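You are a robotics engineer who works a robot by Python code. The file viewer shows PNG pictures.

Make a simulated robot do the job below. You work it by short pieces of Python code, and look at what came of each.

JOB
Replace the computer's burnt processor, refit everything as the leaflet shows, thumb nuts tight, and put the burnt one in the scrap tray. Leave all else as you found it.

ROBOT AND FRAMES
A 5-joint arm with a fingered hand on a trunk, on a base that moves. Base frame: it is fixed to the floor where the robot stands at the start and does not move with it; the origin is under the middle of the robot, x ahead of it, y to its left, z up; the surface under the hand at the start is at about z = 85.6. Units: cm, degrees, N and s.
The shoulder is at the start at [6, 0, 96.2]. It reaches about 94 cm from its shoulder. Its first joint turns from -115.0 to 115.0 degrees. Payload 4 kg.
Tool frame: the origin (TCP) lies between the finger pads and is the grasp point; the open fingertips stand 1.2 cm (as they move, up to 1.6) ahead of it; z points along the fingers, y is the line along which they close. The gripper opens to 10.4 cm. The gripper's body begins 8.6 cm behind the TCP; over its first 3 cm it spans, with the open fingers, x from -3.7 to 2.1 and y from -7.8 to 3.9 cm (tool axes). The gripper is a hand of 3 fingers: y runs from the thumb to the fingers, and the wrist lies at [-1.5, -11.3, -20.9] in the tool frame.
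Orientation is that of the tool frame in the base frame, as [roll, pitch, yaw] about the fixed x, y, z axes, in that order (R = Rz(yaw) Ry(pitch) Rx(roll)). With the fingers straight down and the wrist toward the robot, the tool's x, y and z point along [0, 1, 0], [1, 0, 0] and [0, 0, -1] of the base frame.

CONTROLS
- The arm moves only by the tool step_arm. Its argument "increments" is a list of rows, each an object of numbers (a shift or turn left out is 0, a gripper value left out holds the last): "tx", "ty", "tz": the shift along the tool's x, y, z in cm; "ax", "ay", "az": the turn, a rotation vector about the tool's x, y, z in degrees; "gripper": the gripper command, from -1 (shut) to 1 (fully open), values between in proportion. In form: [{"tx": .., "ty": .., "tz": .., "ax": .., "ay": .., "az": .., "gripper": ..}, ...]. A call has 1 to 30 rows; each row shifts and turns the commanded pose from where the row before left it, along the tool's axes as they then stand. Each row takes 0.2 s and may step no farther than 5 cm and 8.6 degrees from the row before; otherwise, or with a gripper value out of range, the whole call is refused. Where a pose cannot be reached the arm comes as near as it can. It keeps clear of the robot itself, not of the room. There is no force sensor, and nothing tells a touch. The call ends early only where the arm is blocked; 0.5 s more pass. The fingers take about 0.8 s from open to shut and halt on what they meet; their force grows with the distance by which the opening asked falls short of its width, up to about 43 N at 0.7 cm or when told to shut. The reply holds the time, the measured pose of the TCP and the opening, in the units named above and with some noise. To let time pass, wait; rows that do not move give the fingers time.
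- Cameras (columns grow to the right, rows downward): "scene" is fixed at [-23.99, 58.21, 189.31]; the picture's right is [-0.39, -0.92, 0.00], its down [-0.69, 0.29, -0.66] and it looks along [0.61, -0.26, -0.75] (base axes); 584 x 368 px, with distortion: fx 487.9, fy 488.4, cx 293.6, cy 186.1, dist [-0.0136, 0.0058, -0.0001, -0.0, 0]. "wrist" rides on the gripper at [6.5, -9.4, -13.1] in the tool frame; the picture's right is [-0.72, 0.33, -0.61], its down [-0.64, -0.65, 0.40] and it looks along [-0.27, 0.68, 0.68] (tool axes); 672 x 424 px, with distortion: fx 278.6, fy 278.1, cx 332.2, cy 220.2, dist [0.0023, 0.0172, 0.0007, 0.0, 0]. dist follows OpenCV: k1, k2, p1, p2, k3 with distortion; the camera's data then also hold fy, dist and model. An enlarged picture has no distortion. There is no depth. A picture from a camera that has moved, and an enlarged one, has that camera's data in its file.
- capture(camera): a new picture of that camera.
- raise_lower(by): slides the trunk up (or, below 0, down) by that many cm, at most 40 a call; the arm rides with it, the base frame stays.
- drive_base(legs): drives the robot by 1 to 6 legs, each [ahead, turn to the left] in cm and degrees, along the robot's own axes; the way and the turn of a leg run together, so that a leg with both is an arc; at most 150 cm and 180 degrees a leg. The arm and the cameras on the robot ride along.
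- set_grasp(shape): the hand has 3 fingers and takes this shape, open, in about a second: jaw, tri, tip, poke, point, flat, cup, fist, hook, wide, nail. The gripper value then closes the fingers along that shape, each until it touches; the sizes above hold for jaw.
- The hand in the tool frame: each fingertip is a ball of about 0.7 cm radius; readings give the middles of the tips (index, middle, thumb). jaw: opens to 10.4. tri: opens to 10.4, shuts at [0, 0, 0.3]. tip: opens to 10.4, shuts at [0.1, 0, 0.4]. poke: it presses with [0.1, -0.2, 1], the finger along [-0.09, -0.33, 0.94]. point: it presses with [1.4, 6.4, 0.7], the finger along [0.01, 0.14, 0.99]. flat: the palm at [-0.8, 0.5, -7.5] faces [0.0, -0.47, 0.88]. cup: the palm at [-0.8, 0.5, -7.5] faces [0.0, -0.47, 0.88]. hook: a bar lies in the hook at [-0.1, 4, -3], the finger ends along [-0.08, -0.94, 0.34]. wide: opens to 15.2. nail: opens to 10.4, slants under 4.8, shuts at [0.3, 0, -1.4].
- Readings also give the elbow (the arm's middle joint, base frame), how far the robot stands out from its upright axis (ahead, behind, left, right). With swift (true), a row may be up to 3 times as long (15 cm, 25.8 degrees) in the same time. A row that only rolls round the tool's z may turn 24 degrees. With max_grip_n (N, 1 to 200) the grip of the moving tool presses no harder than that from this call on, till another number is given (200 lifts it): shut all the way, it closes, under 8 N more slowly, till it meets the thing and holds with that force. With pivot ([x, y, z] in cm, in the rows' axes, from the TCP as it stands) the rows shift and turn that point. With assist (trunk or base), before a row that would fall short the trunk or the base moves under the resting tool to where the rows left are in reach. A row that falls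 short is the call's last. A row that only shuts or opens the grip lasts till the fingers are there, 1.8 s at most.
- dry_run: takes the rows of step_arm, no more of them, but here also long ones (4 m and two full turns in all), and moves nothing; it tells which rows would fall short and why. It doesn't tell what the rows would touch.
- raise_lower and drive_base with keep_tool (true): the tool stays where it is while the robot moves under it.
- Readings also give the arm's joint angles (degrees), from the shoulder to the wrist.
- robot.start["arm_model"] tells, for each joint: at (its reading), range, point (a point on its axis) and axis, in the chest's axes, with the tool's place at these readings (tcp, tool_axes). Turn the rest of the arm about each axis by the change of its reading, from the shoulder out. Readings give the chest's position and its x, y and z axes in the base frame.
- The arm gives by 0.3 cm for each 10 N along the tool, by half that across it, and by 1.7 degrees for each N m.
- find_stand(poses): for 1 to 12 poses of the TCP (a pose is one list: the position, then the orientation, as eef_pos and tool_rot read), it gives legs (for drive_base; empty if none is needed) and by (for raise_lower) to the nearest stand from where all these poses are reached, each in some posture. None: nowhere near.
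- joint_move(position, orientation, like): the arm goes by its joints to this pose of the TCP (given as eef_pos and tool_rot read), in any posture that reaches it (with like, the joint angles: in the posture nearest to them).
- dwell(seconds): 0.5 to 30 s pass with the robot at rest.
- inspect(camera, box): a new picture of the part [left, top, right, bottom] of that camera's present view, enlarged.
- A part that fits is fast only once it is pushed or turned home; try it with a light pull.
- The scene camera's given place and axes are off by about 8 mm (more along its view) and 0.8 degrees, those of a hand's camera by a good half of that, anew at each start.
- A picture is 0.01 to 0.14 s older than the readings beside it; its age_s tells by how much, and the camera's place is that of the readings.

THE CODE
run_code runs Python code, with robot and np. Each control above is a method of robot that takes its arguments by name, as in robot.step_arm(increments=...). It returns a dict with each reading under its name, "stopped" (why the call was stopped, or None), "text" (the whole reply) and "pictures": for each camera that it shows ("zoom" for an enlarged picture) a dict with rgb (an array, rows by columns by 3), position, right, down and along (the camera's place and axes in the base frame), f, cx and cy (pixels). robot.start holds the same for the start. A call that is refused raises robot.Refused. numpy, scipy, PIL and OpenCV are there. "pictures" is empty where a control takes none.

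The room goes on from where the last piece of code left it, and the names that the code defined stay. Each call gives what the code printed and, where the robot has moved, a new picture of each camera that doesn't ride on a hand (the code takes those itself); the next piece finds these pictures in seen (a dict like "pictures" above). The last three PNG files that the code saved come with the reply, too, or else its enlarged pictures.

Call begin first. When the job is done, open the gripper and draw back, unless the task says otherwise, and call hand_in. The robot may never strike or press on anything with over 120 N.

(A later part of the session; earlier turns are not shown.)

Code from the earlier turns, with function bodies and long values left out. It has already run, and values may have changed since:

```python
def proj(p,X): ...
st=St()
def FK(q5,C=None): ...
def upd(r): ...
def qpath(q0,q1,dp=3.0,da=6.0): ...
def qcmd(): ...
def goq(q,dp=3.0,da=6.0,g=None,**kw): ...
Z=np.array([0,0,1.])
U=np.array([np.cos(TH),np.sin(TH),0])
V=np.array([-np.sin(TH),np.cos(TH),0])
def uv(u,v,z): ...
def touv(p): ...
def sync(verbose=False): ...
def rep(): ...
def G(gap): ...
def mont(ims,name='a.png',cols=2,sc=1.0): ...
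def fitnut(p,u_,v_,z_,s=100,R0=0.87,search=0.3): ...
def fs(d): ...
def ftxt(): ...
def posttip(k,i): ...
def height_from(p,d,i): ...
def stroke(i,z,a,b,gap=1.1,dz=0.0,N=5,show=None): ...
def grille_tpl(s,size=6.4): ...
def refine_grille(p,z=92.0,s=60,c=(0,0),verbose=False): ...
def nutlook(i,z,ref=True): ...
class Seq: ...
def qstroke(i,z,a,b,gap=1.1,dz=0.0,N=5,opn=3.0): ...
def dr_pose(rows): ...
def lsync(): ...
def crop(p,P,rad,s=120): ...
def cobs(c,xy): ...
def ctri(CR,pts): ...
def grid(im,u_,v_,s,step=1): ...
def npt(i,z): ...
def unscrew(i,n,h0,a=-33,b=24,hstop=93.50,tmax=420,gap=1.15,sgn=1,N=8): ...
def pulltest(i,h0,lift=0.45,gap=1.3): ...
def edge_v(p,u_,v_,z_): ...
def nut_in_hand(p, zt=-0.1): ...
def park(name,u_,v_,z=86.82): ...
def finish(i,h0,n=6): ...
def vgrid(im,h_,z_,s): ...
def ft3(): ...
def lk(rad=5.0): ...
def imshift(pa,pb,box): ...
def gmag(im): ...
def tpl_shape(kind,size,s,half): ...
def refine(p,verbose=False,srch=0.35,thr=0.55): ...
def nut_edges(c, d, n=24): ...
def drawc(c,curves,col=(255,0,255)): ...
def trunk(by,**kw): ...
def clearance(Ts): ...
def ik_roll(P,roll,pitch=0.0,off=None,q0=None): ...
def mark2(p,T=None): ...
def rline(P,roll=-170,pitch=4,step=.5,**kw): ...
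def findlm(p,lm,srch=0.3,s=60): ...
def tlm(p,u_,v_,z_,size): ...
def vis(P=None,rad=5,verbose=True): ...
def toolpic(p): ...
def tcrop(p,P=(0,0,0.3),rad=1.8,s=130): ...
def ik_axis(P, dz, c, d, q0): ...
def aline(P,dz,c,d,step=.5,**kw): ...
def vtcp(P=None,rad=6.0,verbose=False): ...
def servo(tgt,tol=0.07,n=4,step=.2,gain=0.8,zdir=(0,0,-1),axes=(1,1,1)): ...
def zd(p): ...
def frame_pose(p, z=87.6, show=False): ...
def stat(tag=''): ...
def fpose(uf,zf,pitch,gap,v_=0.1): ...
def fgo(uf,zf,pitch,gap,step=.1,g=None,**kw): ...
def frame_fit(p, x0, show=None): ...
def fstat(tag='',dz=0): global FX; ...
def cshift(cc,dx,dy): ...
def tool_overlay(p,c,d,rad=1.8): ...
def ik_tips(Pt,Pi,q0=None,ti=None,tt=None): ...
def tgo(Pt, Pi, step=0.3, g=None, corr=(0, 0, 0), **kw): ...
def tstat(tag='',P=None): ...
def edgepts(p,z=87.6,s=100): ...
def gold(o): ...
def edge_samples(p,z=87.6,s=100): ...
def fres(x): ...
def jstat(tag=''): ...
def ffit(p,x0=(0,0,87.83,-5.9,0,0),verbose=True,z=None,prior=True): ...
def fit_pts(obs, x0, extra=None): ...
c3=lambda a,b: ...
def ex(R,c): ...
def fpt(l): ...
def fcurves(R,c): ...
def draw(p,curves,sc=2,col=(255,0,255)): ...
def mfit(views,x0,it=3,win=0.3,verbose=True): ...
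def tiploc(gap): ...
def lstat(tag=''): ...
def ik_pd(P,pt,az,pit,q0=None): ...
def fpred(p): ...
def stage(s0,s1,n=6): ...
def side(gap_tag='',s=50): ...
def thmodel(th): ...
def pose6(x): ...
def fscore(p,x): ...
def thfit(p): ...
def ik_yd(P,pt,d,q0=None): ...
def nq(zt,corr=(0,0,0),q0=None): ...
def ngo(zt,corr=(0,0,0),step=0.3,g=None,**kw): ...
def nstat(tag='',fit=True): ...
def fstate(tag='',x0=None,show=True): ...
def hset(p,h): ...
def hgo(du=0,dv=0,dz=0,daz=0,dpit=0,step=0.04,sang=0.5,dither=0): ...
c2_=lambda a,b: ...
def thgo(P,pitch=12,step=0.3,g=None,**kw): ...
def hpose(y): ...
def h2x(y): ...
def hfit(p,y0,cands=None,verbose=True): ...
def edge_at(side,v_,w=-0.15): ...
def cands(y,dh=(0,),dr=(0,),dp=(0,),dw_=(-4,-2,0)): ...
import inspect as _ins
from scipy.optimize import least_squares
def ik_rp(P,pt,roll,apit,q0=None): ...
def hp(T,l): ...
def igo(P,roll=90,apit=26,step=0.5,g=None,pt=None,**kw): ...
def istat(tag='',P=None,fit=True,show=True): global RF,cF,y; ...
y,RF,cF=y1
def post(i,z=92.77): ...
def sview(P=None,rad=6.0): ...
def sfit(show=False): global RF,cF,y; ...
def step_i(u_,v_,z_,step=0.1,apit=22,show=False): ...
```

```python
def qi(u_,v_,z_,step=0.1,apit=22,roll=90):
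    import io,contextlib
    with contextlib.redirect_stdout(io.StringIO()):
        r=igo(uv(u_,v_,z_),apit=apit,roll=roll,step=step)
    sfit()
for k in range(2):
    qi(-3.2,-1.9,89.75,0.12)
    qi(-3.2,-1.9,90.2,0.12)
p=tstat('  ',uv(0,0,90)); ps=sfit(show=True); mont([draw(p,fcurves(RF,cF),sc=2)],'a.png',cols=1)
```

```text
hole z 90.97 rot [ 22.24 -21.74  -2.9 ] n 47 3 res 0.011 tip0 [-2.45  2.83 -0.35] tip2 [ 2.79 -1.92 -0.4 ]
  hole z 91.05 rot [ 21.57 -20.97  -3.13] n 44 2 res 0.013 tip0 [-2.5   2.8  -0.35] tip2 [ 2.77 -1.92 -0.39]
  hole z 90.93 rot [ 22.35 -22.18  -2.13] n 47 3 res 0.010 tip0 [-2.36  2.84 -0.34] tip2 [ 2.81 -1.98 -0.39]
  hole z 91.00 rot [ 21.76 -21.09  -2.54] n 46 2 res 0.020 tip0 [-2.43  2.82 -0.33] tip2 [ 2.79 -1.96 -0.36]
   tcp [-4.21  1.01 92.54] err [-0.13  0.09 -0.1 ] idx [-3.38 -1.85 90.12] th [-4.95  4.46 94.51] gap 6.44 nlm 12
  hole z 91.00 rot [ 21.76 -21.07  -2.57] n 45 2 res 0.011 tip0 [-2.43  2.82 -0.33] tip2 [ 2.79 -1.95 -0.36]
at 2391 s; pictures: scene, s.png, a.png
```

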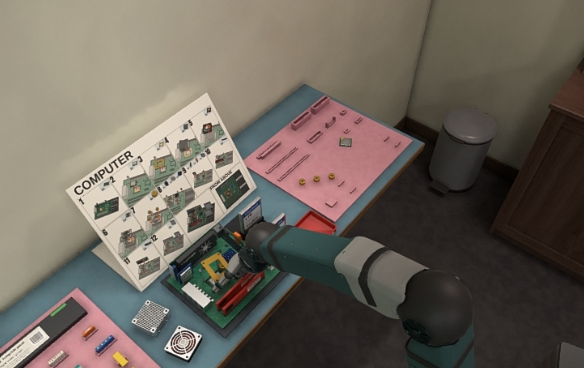

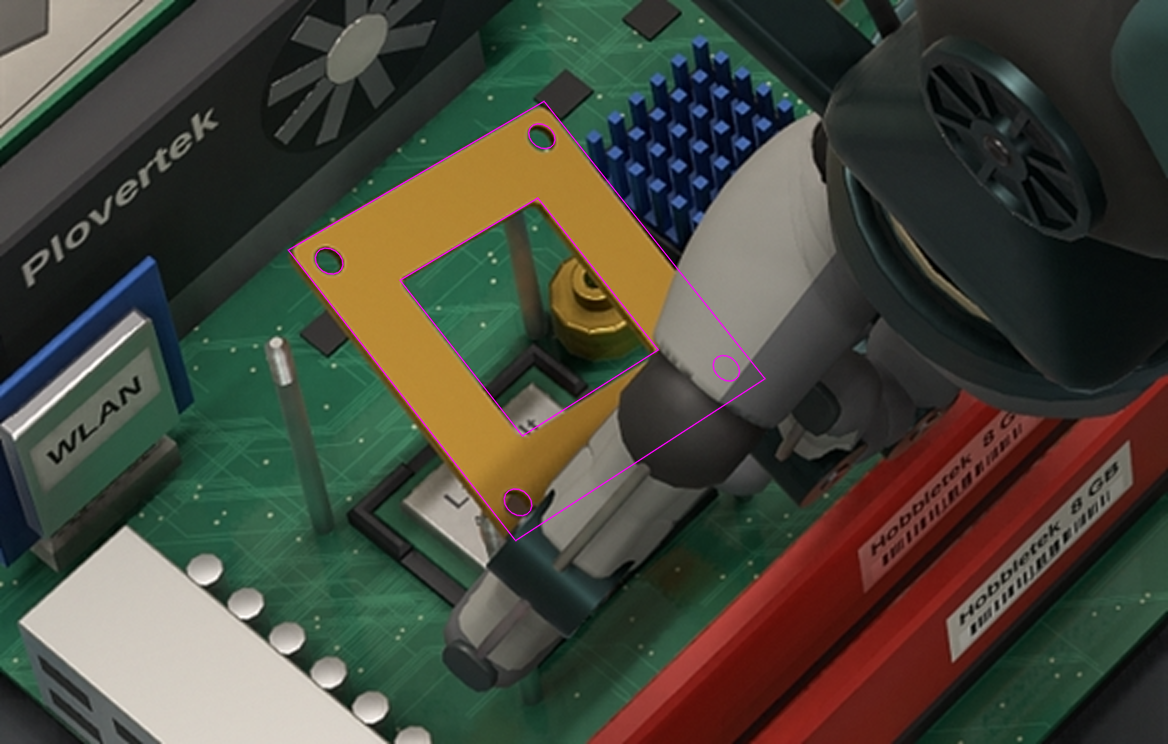

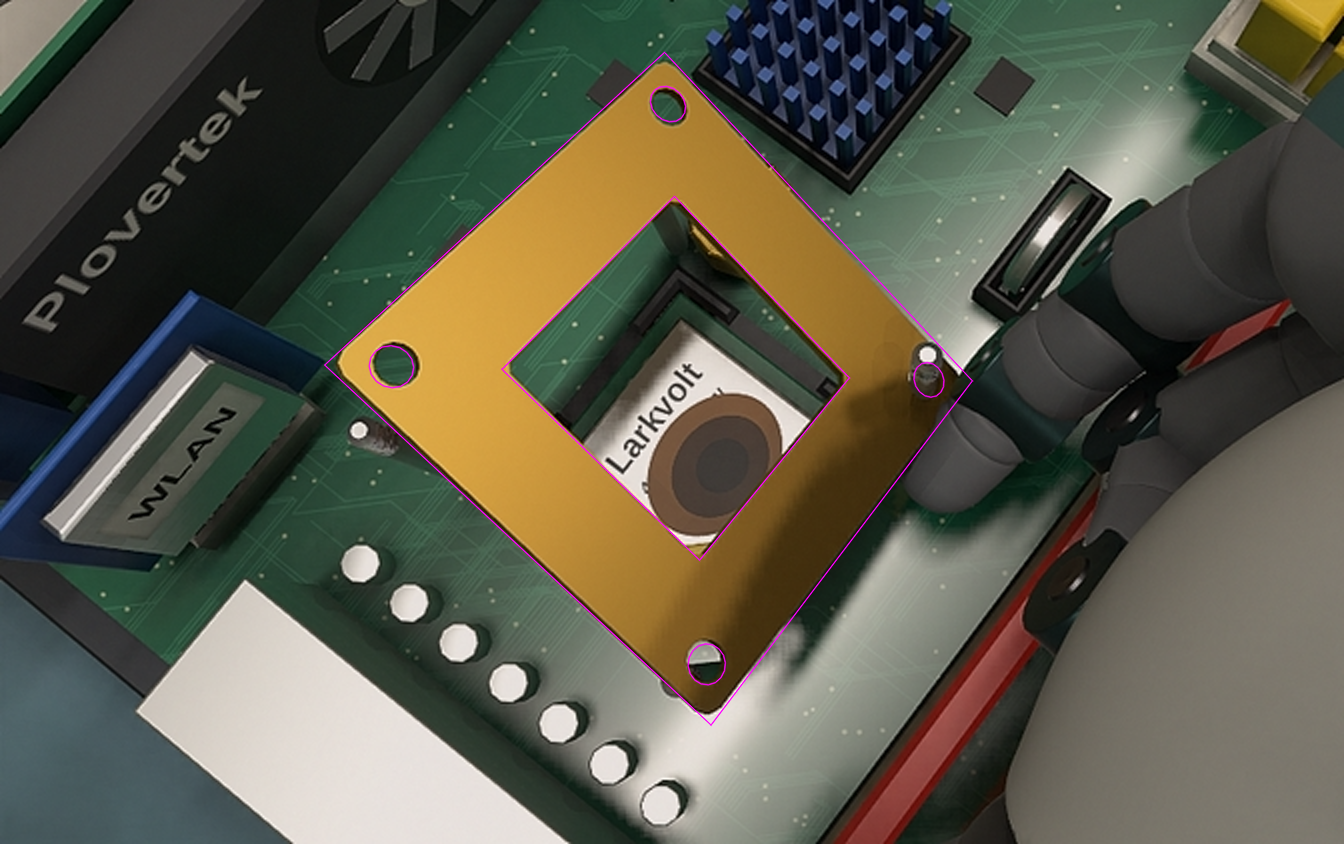

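```python
qi(-3.1,-2.3,90.05,0.1)
qi(-3.0,-2.75,89.9,0.1)
qi(-2.8,-3.1,89.9,0.1)
p=tstat('  ',uv(0,0,90)); print(touv(fpt((-3,-3,-0.15))))
qi(-2.8,-3.15,90.25,0.1)
qi(-2.8,-3.1,89.75,0.1)
qi(-2.8,-3.15,90.25,0.1)
p=tstat('  ',uv(0,0,90)); ps=sfit(show=True); mont([draw(p,fcurves(RF,cF),sc=2)],'a.png',cols=1)
```

```text
hole z 91.35 rot [ 19.31 -19.61  -1.79] n 2 0 res 0.000 tip0 [-2.46  2.7  -0.42] tip2 [ 2.69 -2.15 -0.5 ]
  hole z 91.35 rot [ 19.31 -19.61  -1.79] n 1 0 res 0.000 tip0 [-2.46  2.7  -0.42] tip2 [ 2.69 -2.15 -0.5 ]
  hole z 91.50 rot [ 19.31 -19.61  -3.29] n 0 0 res 0.000 tip0 [-2.64  2.66 -0.53] tip2 [ 2.63 -2.06 -0.65]
   tcp [-3.74 -0.31 92.35] err [-0.13 -0.04  0.  ] idx [-2.81 -3.17 89.78] th [-4.42  3.16 94.3 ] gap 6.72 nlm 11
[-2.96 -2.91 91.11]
  hole z 91.65 rot [ 19.31 -19.61  -4.79] n 0 0 res 0.000 tip0 [-2.82  2.6  -0.64] tip2 [ 2.56 -1.98 -0.81]
  hole z 91.64 rot [ 19.13 -19.53  -3.16] n 1 0 res 0.000 tip0 [-2.67  2.61 -0.65] tip2 [ 2.58 -2.12 -0.77]
  hole z 91.79 rot [ 19.13 -19.53  -1.66] n 0 0 res 0.000 tip0 [-2.58  2.56 -0.8 ] tip2 [ 2.55 -2.3  -0.88]
   tcp [-3.82 -0.31 92.62] err [-0.21  0.   -0.07] idx [-2.87 -3.33 90.13] th [-4.5   3.16 94.58] gap 6.79 nlm 11
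  hole z 91.79 rot [ 19.13 -19.53  -1.66] n 0 0 res 0.000 tip0 [-2.58  2.56 -0.8 ] tip2 [ 2.55 -2.3  -0.88]
at 2400 s; pictures: scene, s.png, a.png
```

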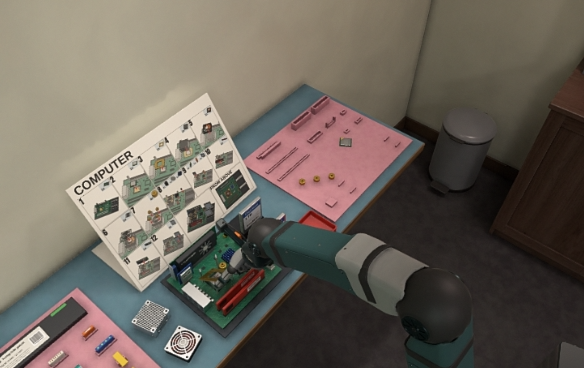

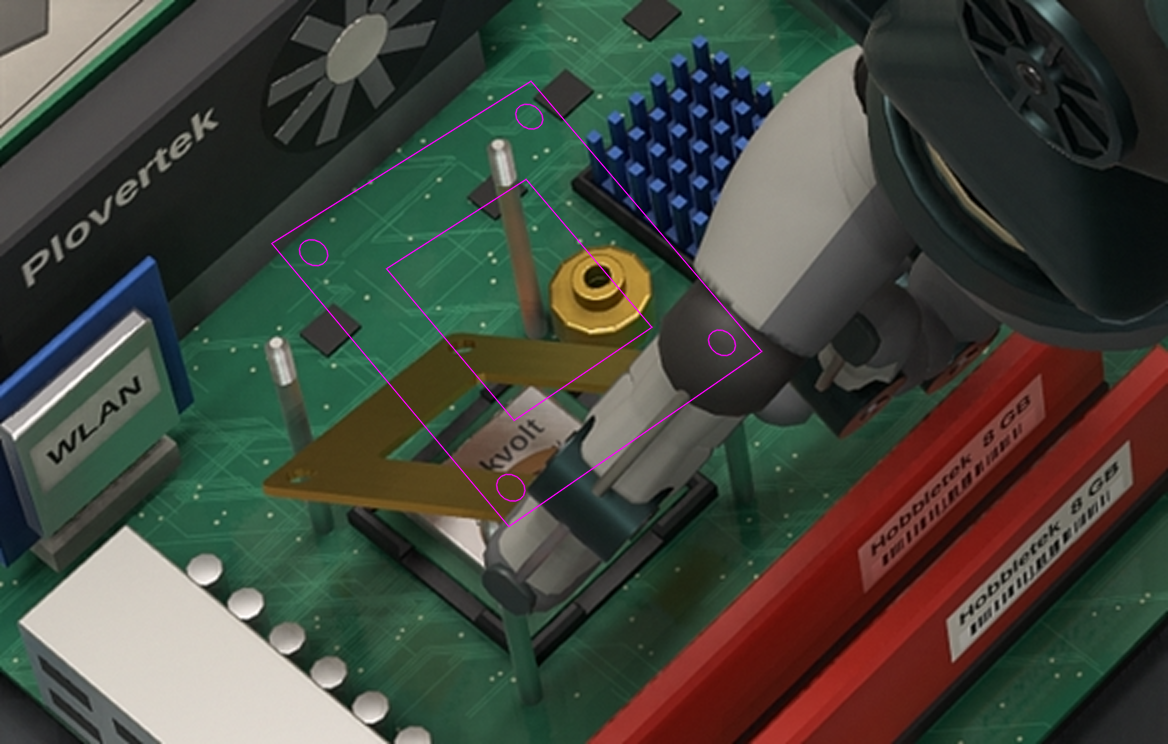

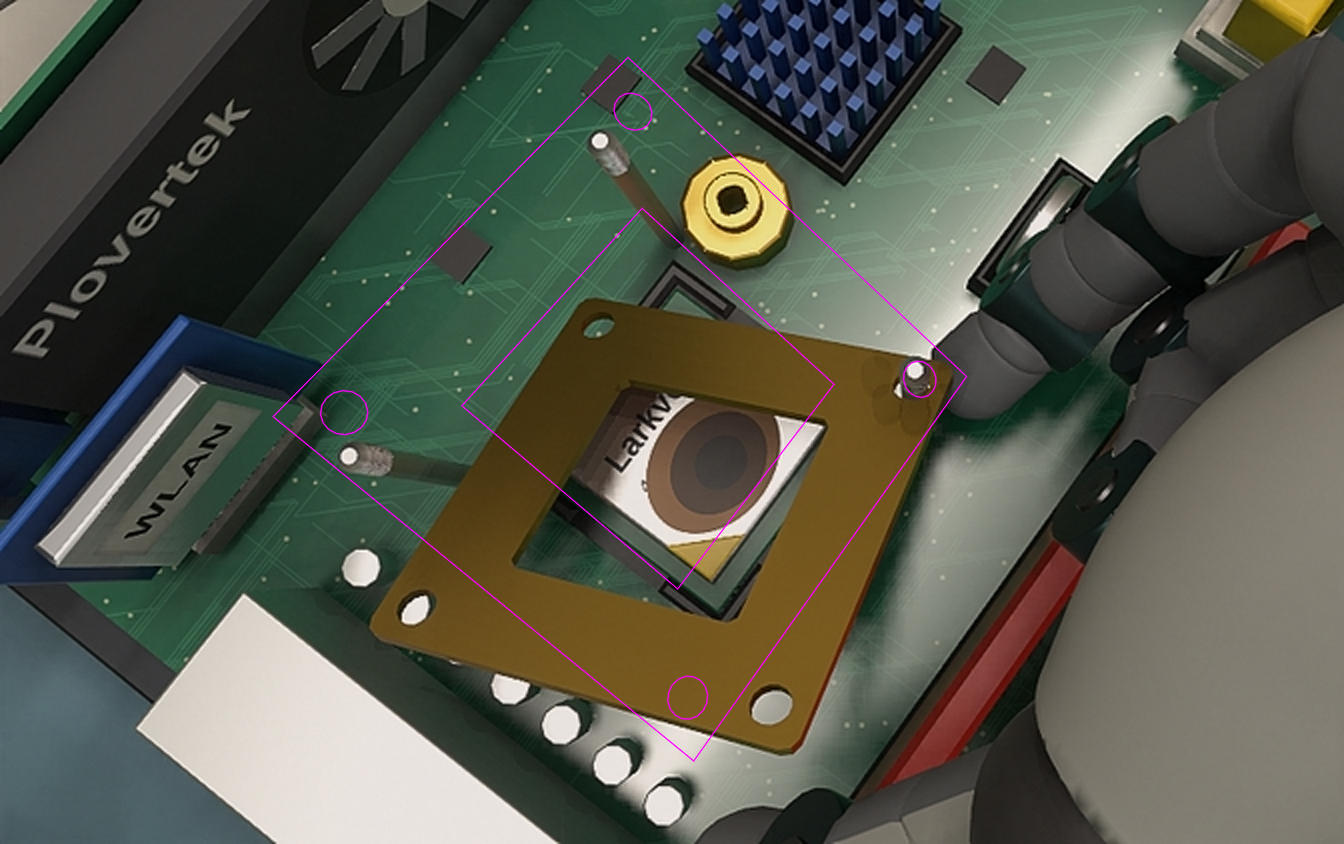

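```python
from scipy.spatial.transform import Rotation as Rot
BM=np.c_[U,V,Z]
def fit_holes(obs,x0):
    # obs: list of (pic, local, px)
    def pose(x): return BM@Rot.from_rotvec(np.radians(x[3:])).as_matrix(), uv(*x[:3])
    def res(x):
        R,c=pose(x)
        return np.concatenate([np.ravel(proj(p_,R@np.array(l,float)+c))[:2]-np.array(px) for p_,l,px in obs])
    s=least_squares(res,x0); print(s.x.round(2),np.abs(s.fun).max().round(2)); return pose(s.x)
obs=[(p,(2.5,-2.5,0),(299,162.5)),(p,(2.5,2.5,0),(207.5,304)),(p,(-2.5,2.5,0),(385.5,353)),(p,(-2.5,-2.5,0),(458,190)),
     (ps,(2.5,-2.5,0),(231.5,172)),(ps,(2.5,2.5,0),(148.5,237))]
R_,c_=fit_holes(obs,[-1,1,91.5,10,20,30])
for l in [(-2.5,-2.5,0),(-2.5,2.5,0),(2.5,2.5,0),(2.5,-2.5,0),(-3,-3,-.15),(-3,3,-.15),(3,3,-.15),(3,-3,-.15)]: print(l,touv(R_@np.array(l)+c_).round(2))
print('normal',(BM.T@R_[:,2]).round(3),'e1',(BM.T@R_[:,0]).round(3),'e2',(BM.T@R_[:,1]).round(3))
for i in range(4): print(i,(R_.T@(post(i)-c_)).round(2))
mont([draw(p,fcurves(R_,c_),sc=2)],'a.png',cols=1); mont([draw(ps,fcurves(R_,c_),sc=2)],'s.png',cols=1)
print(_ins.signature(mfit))
```

```text
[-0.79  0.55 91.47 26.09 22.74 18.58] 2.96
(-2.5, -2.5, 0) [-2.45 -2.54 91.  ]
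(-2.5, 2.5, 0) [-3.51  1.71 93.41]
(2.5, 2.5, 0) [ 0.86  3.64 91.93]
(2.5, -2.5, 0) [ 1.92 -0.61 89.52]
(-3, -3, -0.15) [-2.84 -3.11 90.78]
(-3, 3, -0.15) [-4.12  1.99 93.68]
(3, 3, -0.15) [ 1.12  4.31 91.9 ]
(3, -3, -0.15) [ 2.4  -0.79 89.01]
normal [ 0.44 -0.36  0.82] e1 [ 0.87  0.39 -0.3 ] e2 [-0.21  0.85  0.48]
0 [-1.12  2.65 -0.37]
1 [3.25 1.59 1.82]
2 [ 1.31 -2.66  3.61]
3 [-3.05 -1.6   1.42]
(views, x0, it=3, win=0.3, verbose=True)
at 2400 s; pictures: a.png, s.png
```

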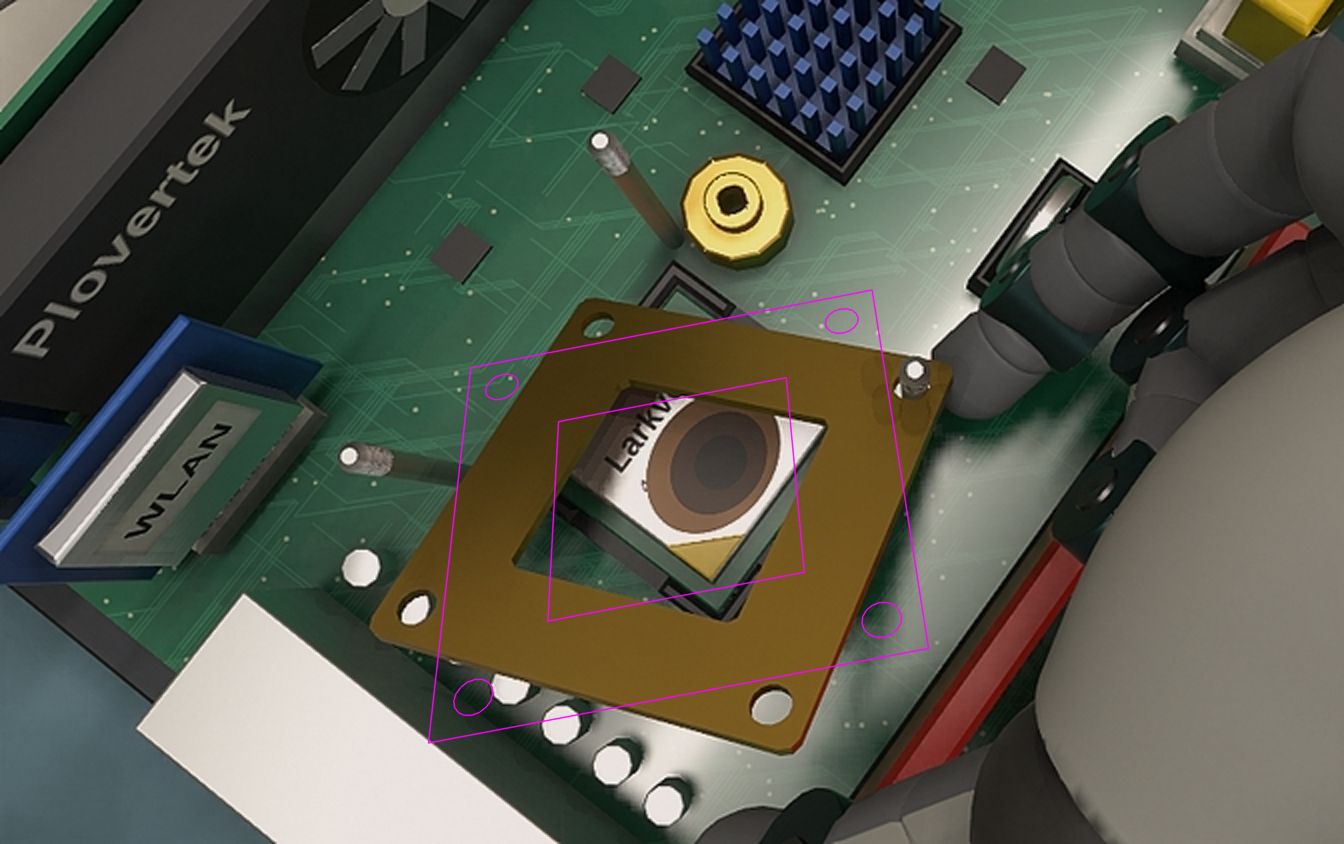

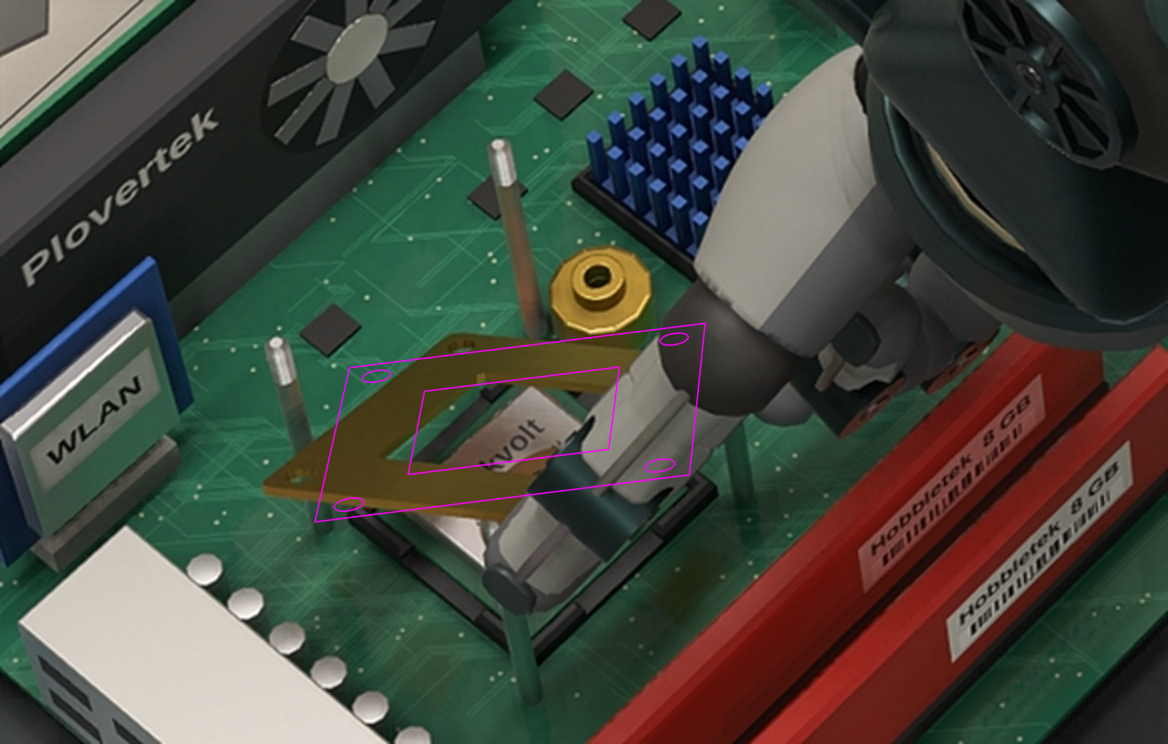

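```python
RF=R_@BM.T; cF=c_
def xof(RF,cF): return np.r_[touv(cF),np.degrees(Rot.from_matrix(BM.T@RF@BM).as_rotvec())]
xF=xof(RF,cF); print(xF)
def quiet(f,*a,**k):
    import io,contextlib
    with contextlib.redirect_stdout(io.StringIO()): return f(*a,**k)
r=igo(uv(-2.85,-3.4,89.95),apit=22,step=0.08)
r=igo(uv(-3.0,-4.2,89.95),apit=22,step=0.15)
r=igo(uv(-3.0,-5.0,92.5),apit=22,step=0.6)
r=igo(uv(-4.0,-6.5,94.5),apit=22,step=0.8)
p=tstat('  ',uv(0,0,90)); ps=sview()
try:
    o=mfit([p,ps],xF); print(o)
except Exception as e: print('ERR',repr(e))
mont([draw(p,fcurves(RF,cF),sc=2)],'a.png',cols=1); mont([draw(ps,fcurves(RF,cF),sc=2)],'s.png',cols=1)
```

```text
[-0.79  0.55 91.47 26.09 22.74 18.58]
t 2401.1 uvz [-3.65 -0.5  92.33] err [-0.    0.05 -0.06] [-0.09  0.19 -0.01] gap 6.41 q [ 18.2  10.  111.6  36.5  90. ]
t 2402.6 uvz [-4.05 -1.21 92.37] err [-0.3   0.14 -0.02] [ 0.1   0.08 -0.16] gap 6.63 q [ 19.1   9.5 112.3  36.2  90.1]
t 2403.9 uvz [-3.93 -2.03 95.02] err [-0.22  0.1   0.08] [-0.09 -0.    0.24] gap 6.63 q [ 20.    7.9 109.8  40.4  89.7]
t 2405.1 uvz [-4.7  -3.59 96.9 ] err [-0.08  0.02 -0.04] [0.1  0.09 0.05] gap 6.63 q [ 21.7   5.4 109.5  43.   90. ]
   tcp [-4.78 -3.62 96.92] err [-0.16 -0.01 -0.02] idx [-4.14 -6.55 94.47] th [-5.22 -0.12 98.88] gap 6.63 nlm 12
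fit [-0.29  0.26 90.62 24.09 30.3   6.04 -0.  ] n [47, 6] res 0.006
(array([-0.29,  0.26, 90.62, 24.09, 30.3 ,  6.04]), (array([[ 0.78, -0.05,  0.62],
       [ 0.14,  0.99, -0.09],
       [-0.61,  0.16,  0.78]]), array([37.56, 50.51, 90.62])))
at 2405 s; pictures: scene, a.png, s.png
```

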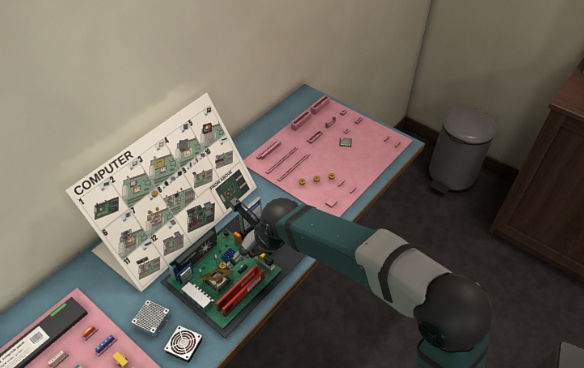

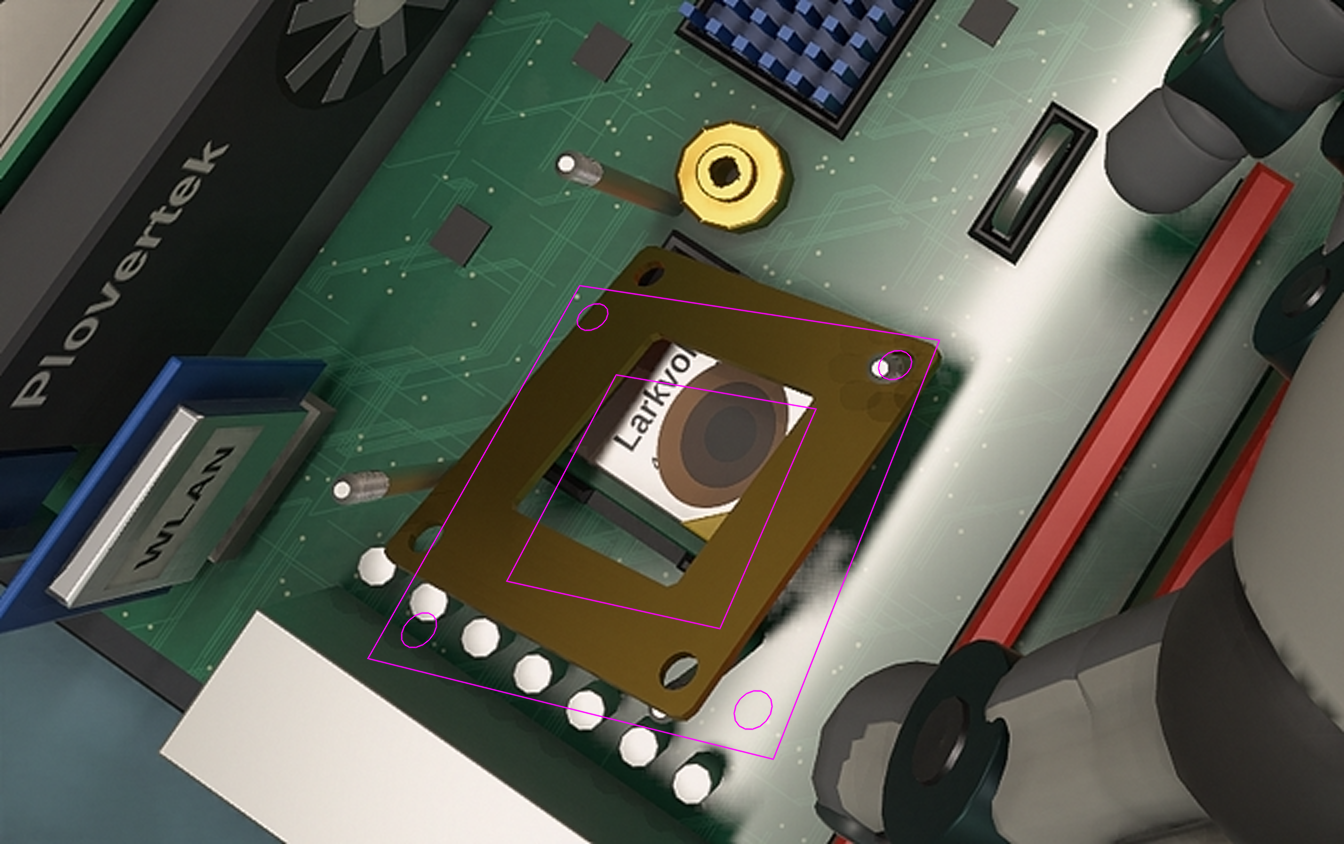

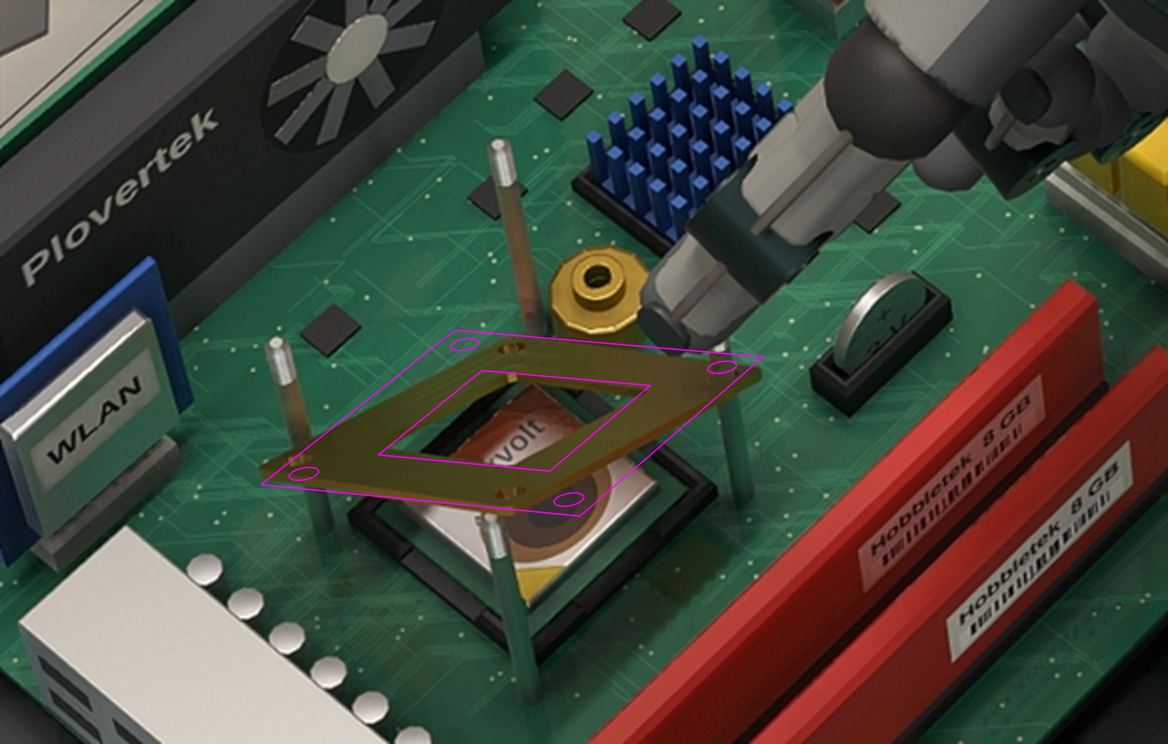

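```python
obs=[(p,(2.5,-2.5,0),(325,137.5)),(p,(2.5,2.5,0),(213,269)),(p,(-2.5,2.5,0),(339,335)),
     (ps,(2.5,-2.5,0),(256,174.5)),(ps,(2.5,2.5,0),(150,231)),(ps,(-2.5,2.5,0),(255,246.5))]
R_,c_=fit_holes(obs,o[0])
def freport():
    Rb=BM.T@RF@BM
    for l in [(-2.5,-2.5,-.075),(-3,-3,-.15),(-3,3,-.15),(3,3,-.15),(3,-3,-.15)]: print(l,touv(fpt(l)).round(2))
    print('normal',Rb[:,2].round(3),'e1',Rb[:,0].round(3),'e2',Rb[:,1].round(3))
    print('post dir angles',np.degrees(np.arctan2(Rb[2,:2],Rb[2,2])).round(1))
    for i in range(4): print('tip',i,(Rb.T@(touv(post(i))-touv(cF))).round(2))
xF=xof(R_@BM.T,c_)
xF,(RF,cF)=mfit([p,ps],xF)
freport()
mont([draw(p,fcurves(RF,cF),sc=2)],'a.png',cols=1); mont([draw(ps,fcurves(RF,cF),sc=2)],'s.png',cols=1)
```

```text
[-0.29  0.26 90.57 24.22 30.64  6.42] 0.59
fit [-0.29  0.26 90.61 24.25 30.21  6.12 -0.  ] n [47, 5] res 0.007
(-2.5, -2.5, -0.075) [-2.51 -2.5  90.67]
(-3, -3, -0.15) [-2.98 -3.03 90.64]
(-3, 3, -0.15) [-2.93  2.42 93.15]
(3, 3, -0.15) [ 2.24  3.66 90.35]
(3, -3, -0.15) [ 2.19 -1.79 87.85]
normal [ 0.51 -0.36  0.78] e1 [ 0.86  0.21 -0.47] e2 [0.01 0.91 0.42]
post dir angles [-30.8  28.2]
tip 0 [-2.44  2.92 -0.25]
tip 1 [1.86 2.96 2.29]
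tip 2 [ 0.83 -1.58  4.11]
tip 3 [-3.47 -1.62  1.56]
at 2405 s; pictures: a.png, s.png
```

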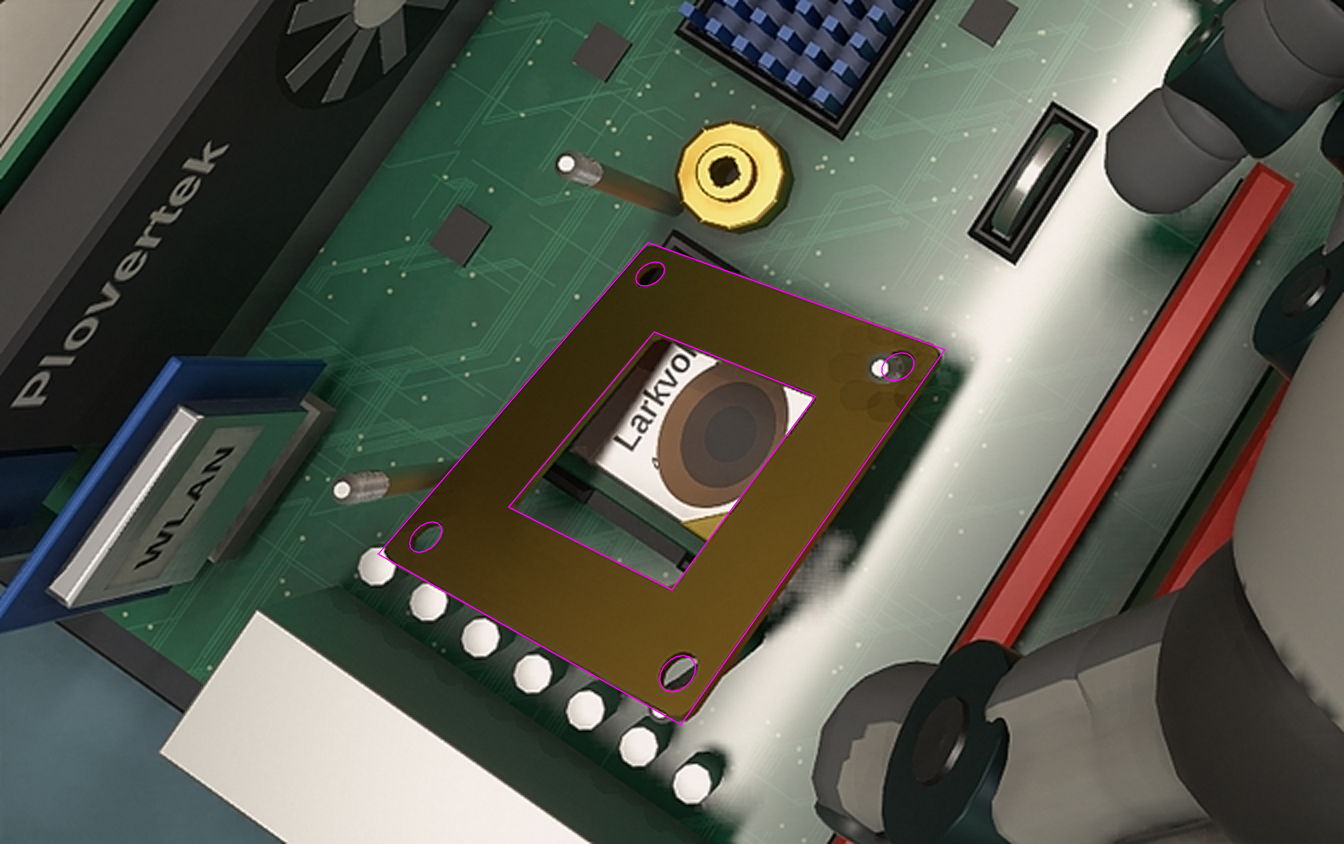

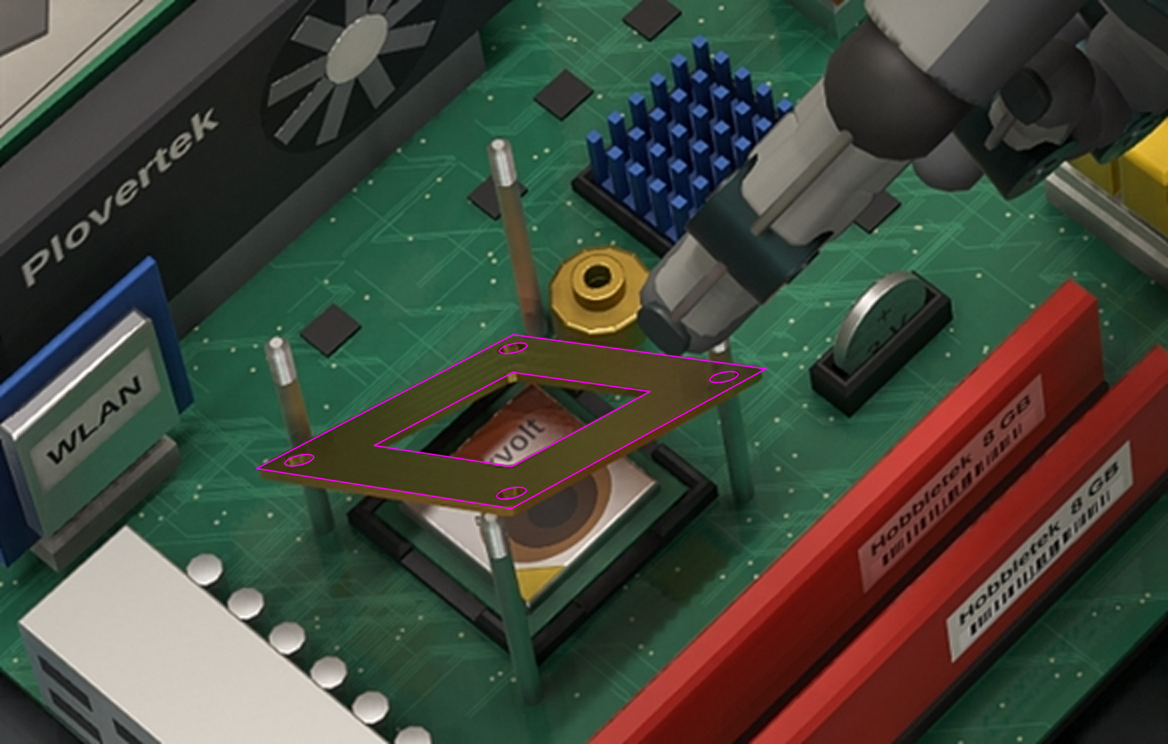

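```python
Rb=BM.T@RF@BM
e1w,e2w,nw=[BM@Rb[:,i] for i in range(3)]
def ik_yax(P,d,pt=(0,0,0),q0=None):
    q0=np.array([15,20,125,-50,30] if q0 is None else q0,float); pt=np.array(pt,float); d=np.array(d)/np.linalg.norm(d)
    def res(q):
        T=FK(q); return np.r_[T[:3,:3]@pt+T[:3,3]-P,(T[:3,1]-d)*20]
    s=least_squares(res,q0); assert s.cost<1e-4,s.cost
    return s.x
PP=np.array([0,0,0.35])
GP=fpt((-2.3,1.0,-0.075)); print(touv(GP))
for mis in (0,6,12):
    d=nw*np.cos(np.radians(mis))+e1w*np.sin(np.radians(mis))
    q=ik_yax(GP,d,PP); T=FK(q)
    print(mis,q.round(1),'x,z in frame',(Rb.T@BM.T@T[:3,0]).round(2),(Rb.T@BM.T@T[:3,2]).round(2))
    for nm,l in [('th',(0,-1.8,0.3)),('IP',(0,-2.9,-2)),('MCP',(0,-3.9,-4.5)),('body',(-3.7,-7.8,-8.6)),('wrist',(-1.5,-11.3,-20.9)),('cam',(6.5,-9.4,-13.1))]: print('   ',nm,hp(T,l).round(2))
```

```text
[-2.3   0.72 92.04]
0 [ 16.2  24.6 142.  -83.1  26.3] x,z in frame [-0.05  1.    0.  ] [ 1.    0.05 -0.  ]
    th [-3.26  1.36 90.66]
    IP [-5.8   1.19 90.82]
    MCP [-8.46  0.93 91.15]
    body [-13.85  -2.    88.3 ]
    wrist [-26.28  -1.83  92.01]
    cam [-18.87   6.61  93.55]
6 [ 16.1  18.9 142.2 -71.1  24.4] x,z in frame [ 0.01  1.   -0.  ] [ 0.99 -0.01 -0.1 ]
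    th [-3.42  1.32 90.76]
    IP [-5.92  1.16 91.22]
    MCP [-8.52  0.91 91.86]
    body [-14.2   -2.09  89.75]
    wrist [-26.12  -1.78  94.85]
    cam [-18.6    6.68  95.26]
12 [ 16.   14.1 141.3 -58.9  22.3] x,z in frame [ 0.06  1.   -0.01] [ 0.98 -0.07 -0.21]
    th [-3.56  1.27 90.87]
    IP [-5.99  1.12 91.62]
    MCP [-8.5   0.89 92.56]
    body [-14.36  -2.2   91.21]
    wrist [-25.63  -1.73  97.62]
    cam [-18.17   6.76  96.88]
at 2405 s; pictures: none, as the robot has not moved
```

```python
r=igo(uv(-4.0,-5,103),apit=22,step=2.0)
r=robot.set_grasp(shape='jaw'); upd(r); st.g=1.0
def dmis(mis): return nw*np.cos(np.radians(mis))+e1w*np.sin(np.radians(mis))
q=ik_yax(GP+np.array([0,0,10.0]),dmis(14),PP)
pp=qpath(qcmd(),q,2.5,6.0); print([hp(T_,(0,-6,0.3)).round(1) if np.ndim(T_)==2 else hp(FK(T_),(0,-6,0.3)).round(1) for T_ in pp][::2])
r=goq(q,dp=2.5,g=G(2.2),max_grip_n=10)
sync()
q=ik_yax(GP+np.array([0,0,4.0])-2*U,dmis(14),PP)
r=goq(q,dp=1.2)
print(ft3())
p=tstat('hov',uv(-2,0,92)); ps=sview(uv(-5,0,94),8.0)
mont([draw(p,fcurves(RF,cF),sc=2)],'a.png',cols=1); mont([draw(ps,fcurves(RF,cF),sc=2)],'s.png',cols=1)
```

```text
t 2406.5 uvz [ -4.93  -2.   105.24] err [-0.23  0.13 -0.2 ] [ 0.1   0.09 -0.2 ] gap 6.63 q [20.   2.1 99.5 56.4 90.2]
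[array([ -5.3,   3.2, 107.7]), array([ -5. ,   3.7, 105.9]), array([ -4.9,   4. , 104.2]), array([ -4.9,   4.1, 102.6]), array([ -5. ,   4. , 101.1]), array([-5.3,  3.8, 99.9]), array([-5.7,  3.4, 99. ]), array([-6.2,  2.8, 98.4])]
t 2411.3 uvz [ -2.76   0.6  102.19] err [-0.2  -0.04 -0.09] [ 0.04 -0.14 -0.1 ] gap 2.36 q [ 16.   -3.  137.  -35.6  21.6]
t 2413.1 uvz [-4.5   0.66 96.27] err [ 0.05  0.02 -0.01] [ 0.06 -0.25 -0.1 ] gap 2.36 q [ 16.1   3.3 143.3 -48.1  21.5]
gap 2.36 [ 0.59  1.74  0.42 -1.14  1.85  0.29 -0.03 -1.83  0.25]
hov tcp [-4.5   0.59 96.29] err [ 0.05 -0.06  0.01] idx [-2.94  0.69 97.34] th [-5.6   1.17 94.93] gap 2.36 nlm 4
at 2413 s; pictures: scene, a.png, s.png
```

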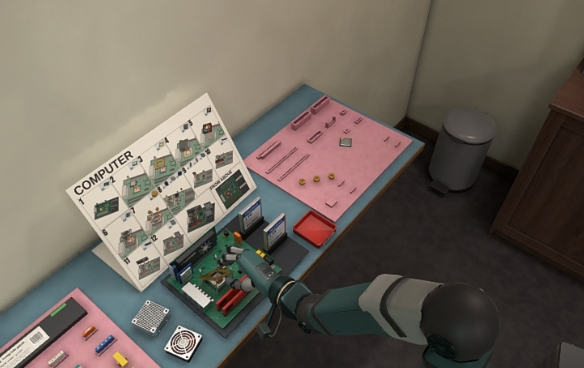

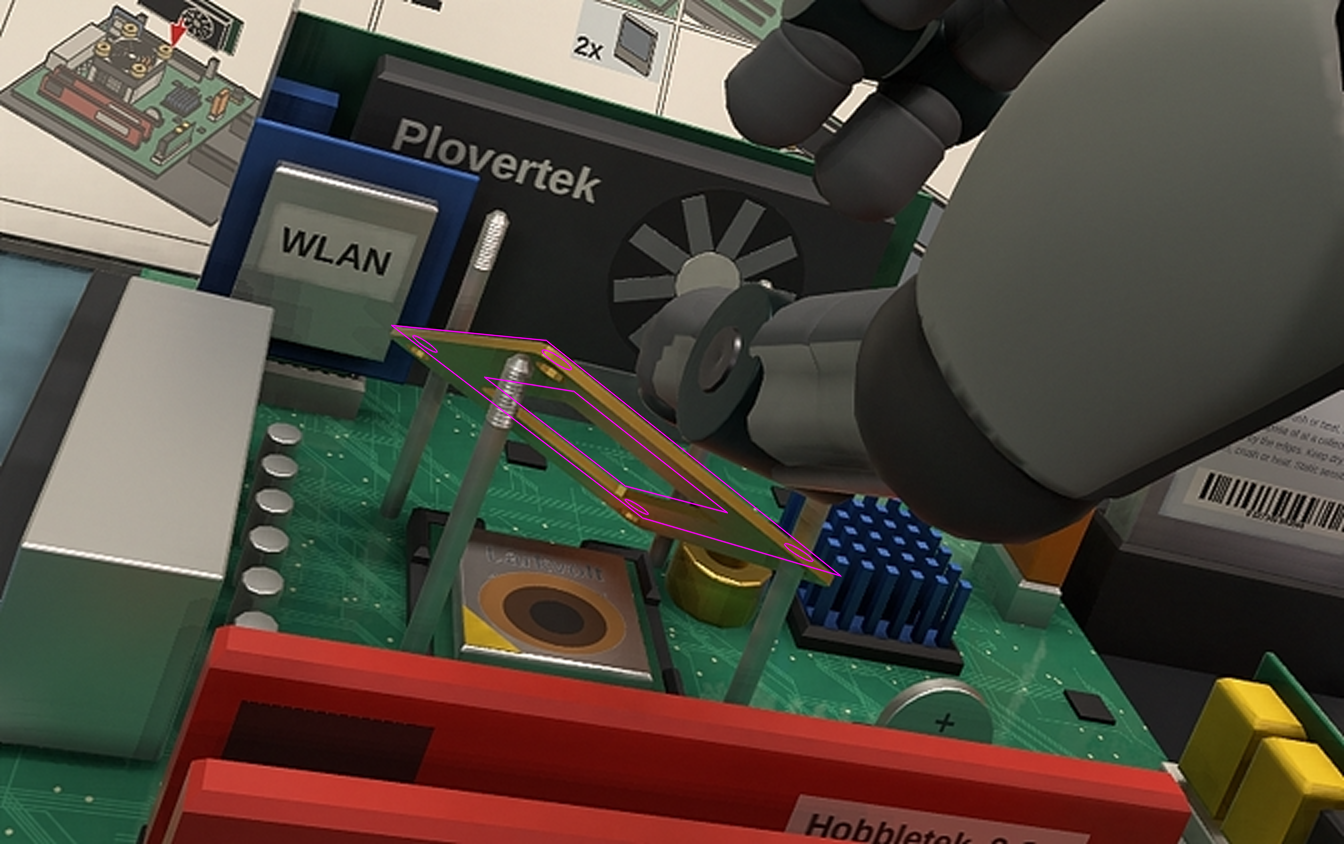

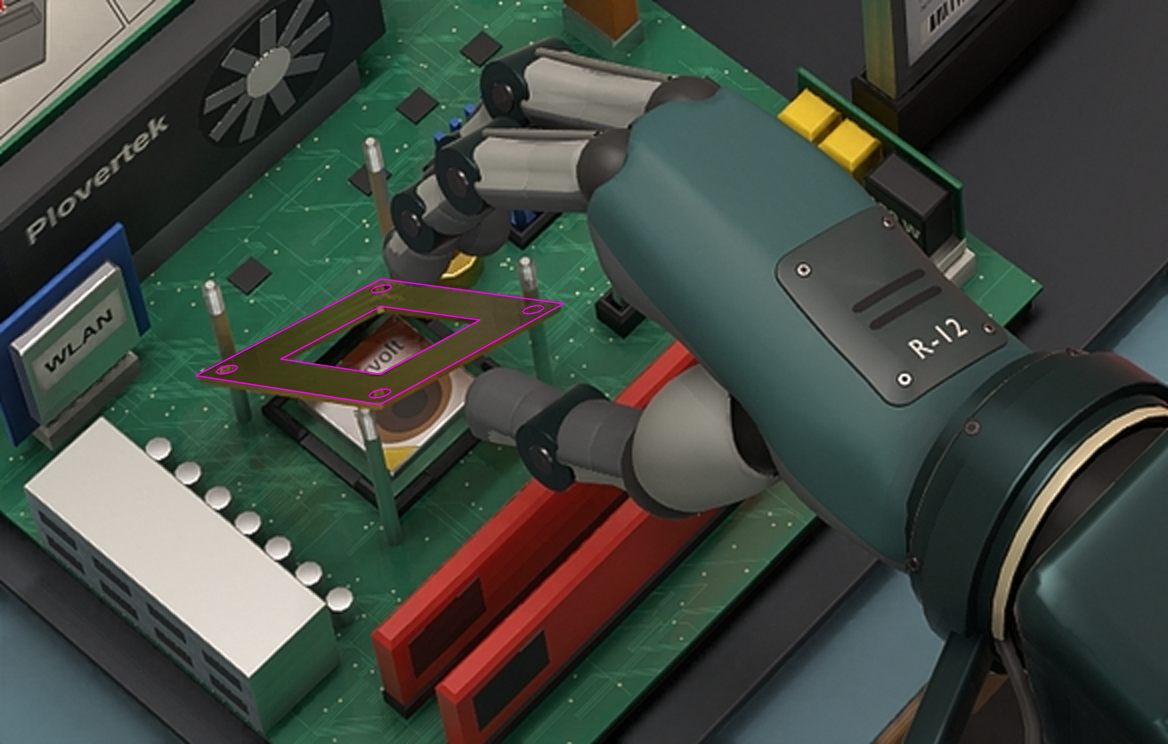

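```python
def tri2(obs):
    def res(X): return np.concatenate([np.ravel(proj(p_,X))[:2]-np.array(px) for p_,px in obs])
    s=least_squares(res,uv(-5,0,95)); return s.x,np.abs(s.fun).max()
Tv=p['Tv']
for nm,a,b in [('IPdisc',(720,362),(541,458)),('MCP',(985,412),(675,452)),('tip',(712,345),(500,402))]:
    X,e=tri2([(p,np.array(a)/2),(ps,np.array(b)/2)]); l=Tv[:3,:3].T@(X-Tv[:3,3])
    print(nm,touv(X).round(2),l.round(2),round(e,1),'px/cm',2*p['f']/np.dot(X-p['position'],p['along']))
```

```text
IPdisc [-7.71  1.87 95.73] [ 0.76 -2.99 -1.64] 0.5 px/cm 99.34985766756651
MCP [-10.34   0.49  97.05] [-0.23 -3.57 -4.68] 1.6 px/cm 117.55789195000864
tip [-5.71  1.23 95.01] [ 0.05 -1.87  0.13] 0.0 px/cm 86.29610634181431
at 2413 s; pictures: none, as the robot has not moved
```

```python
def pgo(P,d,step=0.5,g=None,da=4.0,**kw):
    q=ik_yax(P,d,PP,q0=st.q); return goq(q,dp=step,da=da,g=g,**kw)
GP=fpt((-2.3,1.1,-0.075))
def infr(Pw): return (Rb.T@(touv(Pw)-touv(cF))).round(2)
def pstat(tag='',show=True,P=None):
    p=tstat(tag,uv(-1.5,0,91) if P is None else P); Tv=p['Tv']
    print('   tips in frame',[infr(Tv[:3,:3]@np.array(t_)+Tv[:3,3]) for t_ in st.r['fingertips']])
    ps=sview(uv(-2,0,92),6.0)
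    if show:
        mont([draw(p,fcurves(RF,cF),sc=2)],'a.png',cols=1); mont([draw(ps,fcurves(RF,cF),sc=2)],'s.png',cols=1)
    return p,ps
r=pgo(GP-2.2*e1w,dmis(10),step=0.6,g=G(1.6))
sync()
p,ps=pstat('pre',show=False)
r=pgo(GP-1.0*e1w,dmis(10),step=0.3)
p,ps=pstat('mid')
```

```text
t 2414.8 uvz [-4.57  0.17 93.38] err [-0.11 -0.11  0.06] [ 0.08  0.28 -0.12] gap 1.5 q [ 16.5  10.9 145.1 -61.2  22.7]
pre tcp [-4.47  0.22 93.4 ] err [-0.03 -0.04  0.06] idx [-3.18  0.3  94.39] th [-5.34  0.83 92.09] gap 1.5 nlm 4
   tips in frame [array([-4.24,  1.6 ,  1.46]), array([-4.28, -0.07,  1.49]), array([-4.92,  1.09, -1.62])]
t 2416.0 uvz [-3.44  0.65 92.63] err [-0.01  0.12 -0.13] [0.31 0.11 0.1 ] gap 1.5 q [ 16.1  13.7 143.2 -62.5  23.1]
Traceback (most recent call last):
  File "code202", line 16, in <module>
    p,ps=pstat('mid')
         ~~~~~^^^^^^^
  File "code202", line 6, in pstat
    p=tstat(tag,uv(-1.5,0,91) if P is None else P); Tv=p['Tv']
  File "code114", line 15, in tstat
    p=vtcp(uv(0.3,-0.5,88) if P is None else P,6.0)
  File "code81", line 5, in vtcp
    p=refine(look(uv(0,1.2,88.5) if P is None else P,rad),verbose);assert 'Tv' in p;return p
                                                                          ^^^^^^^^^
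AssertionError
at 2416 s; pictures: scene, 2836_zoom.png, 2837_zoom.png, 2839_zoom.png
```

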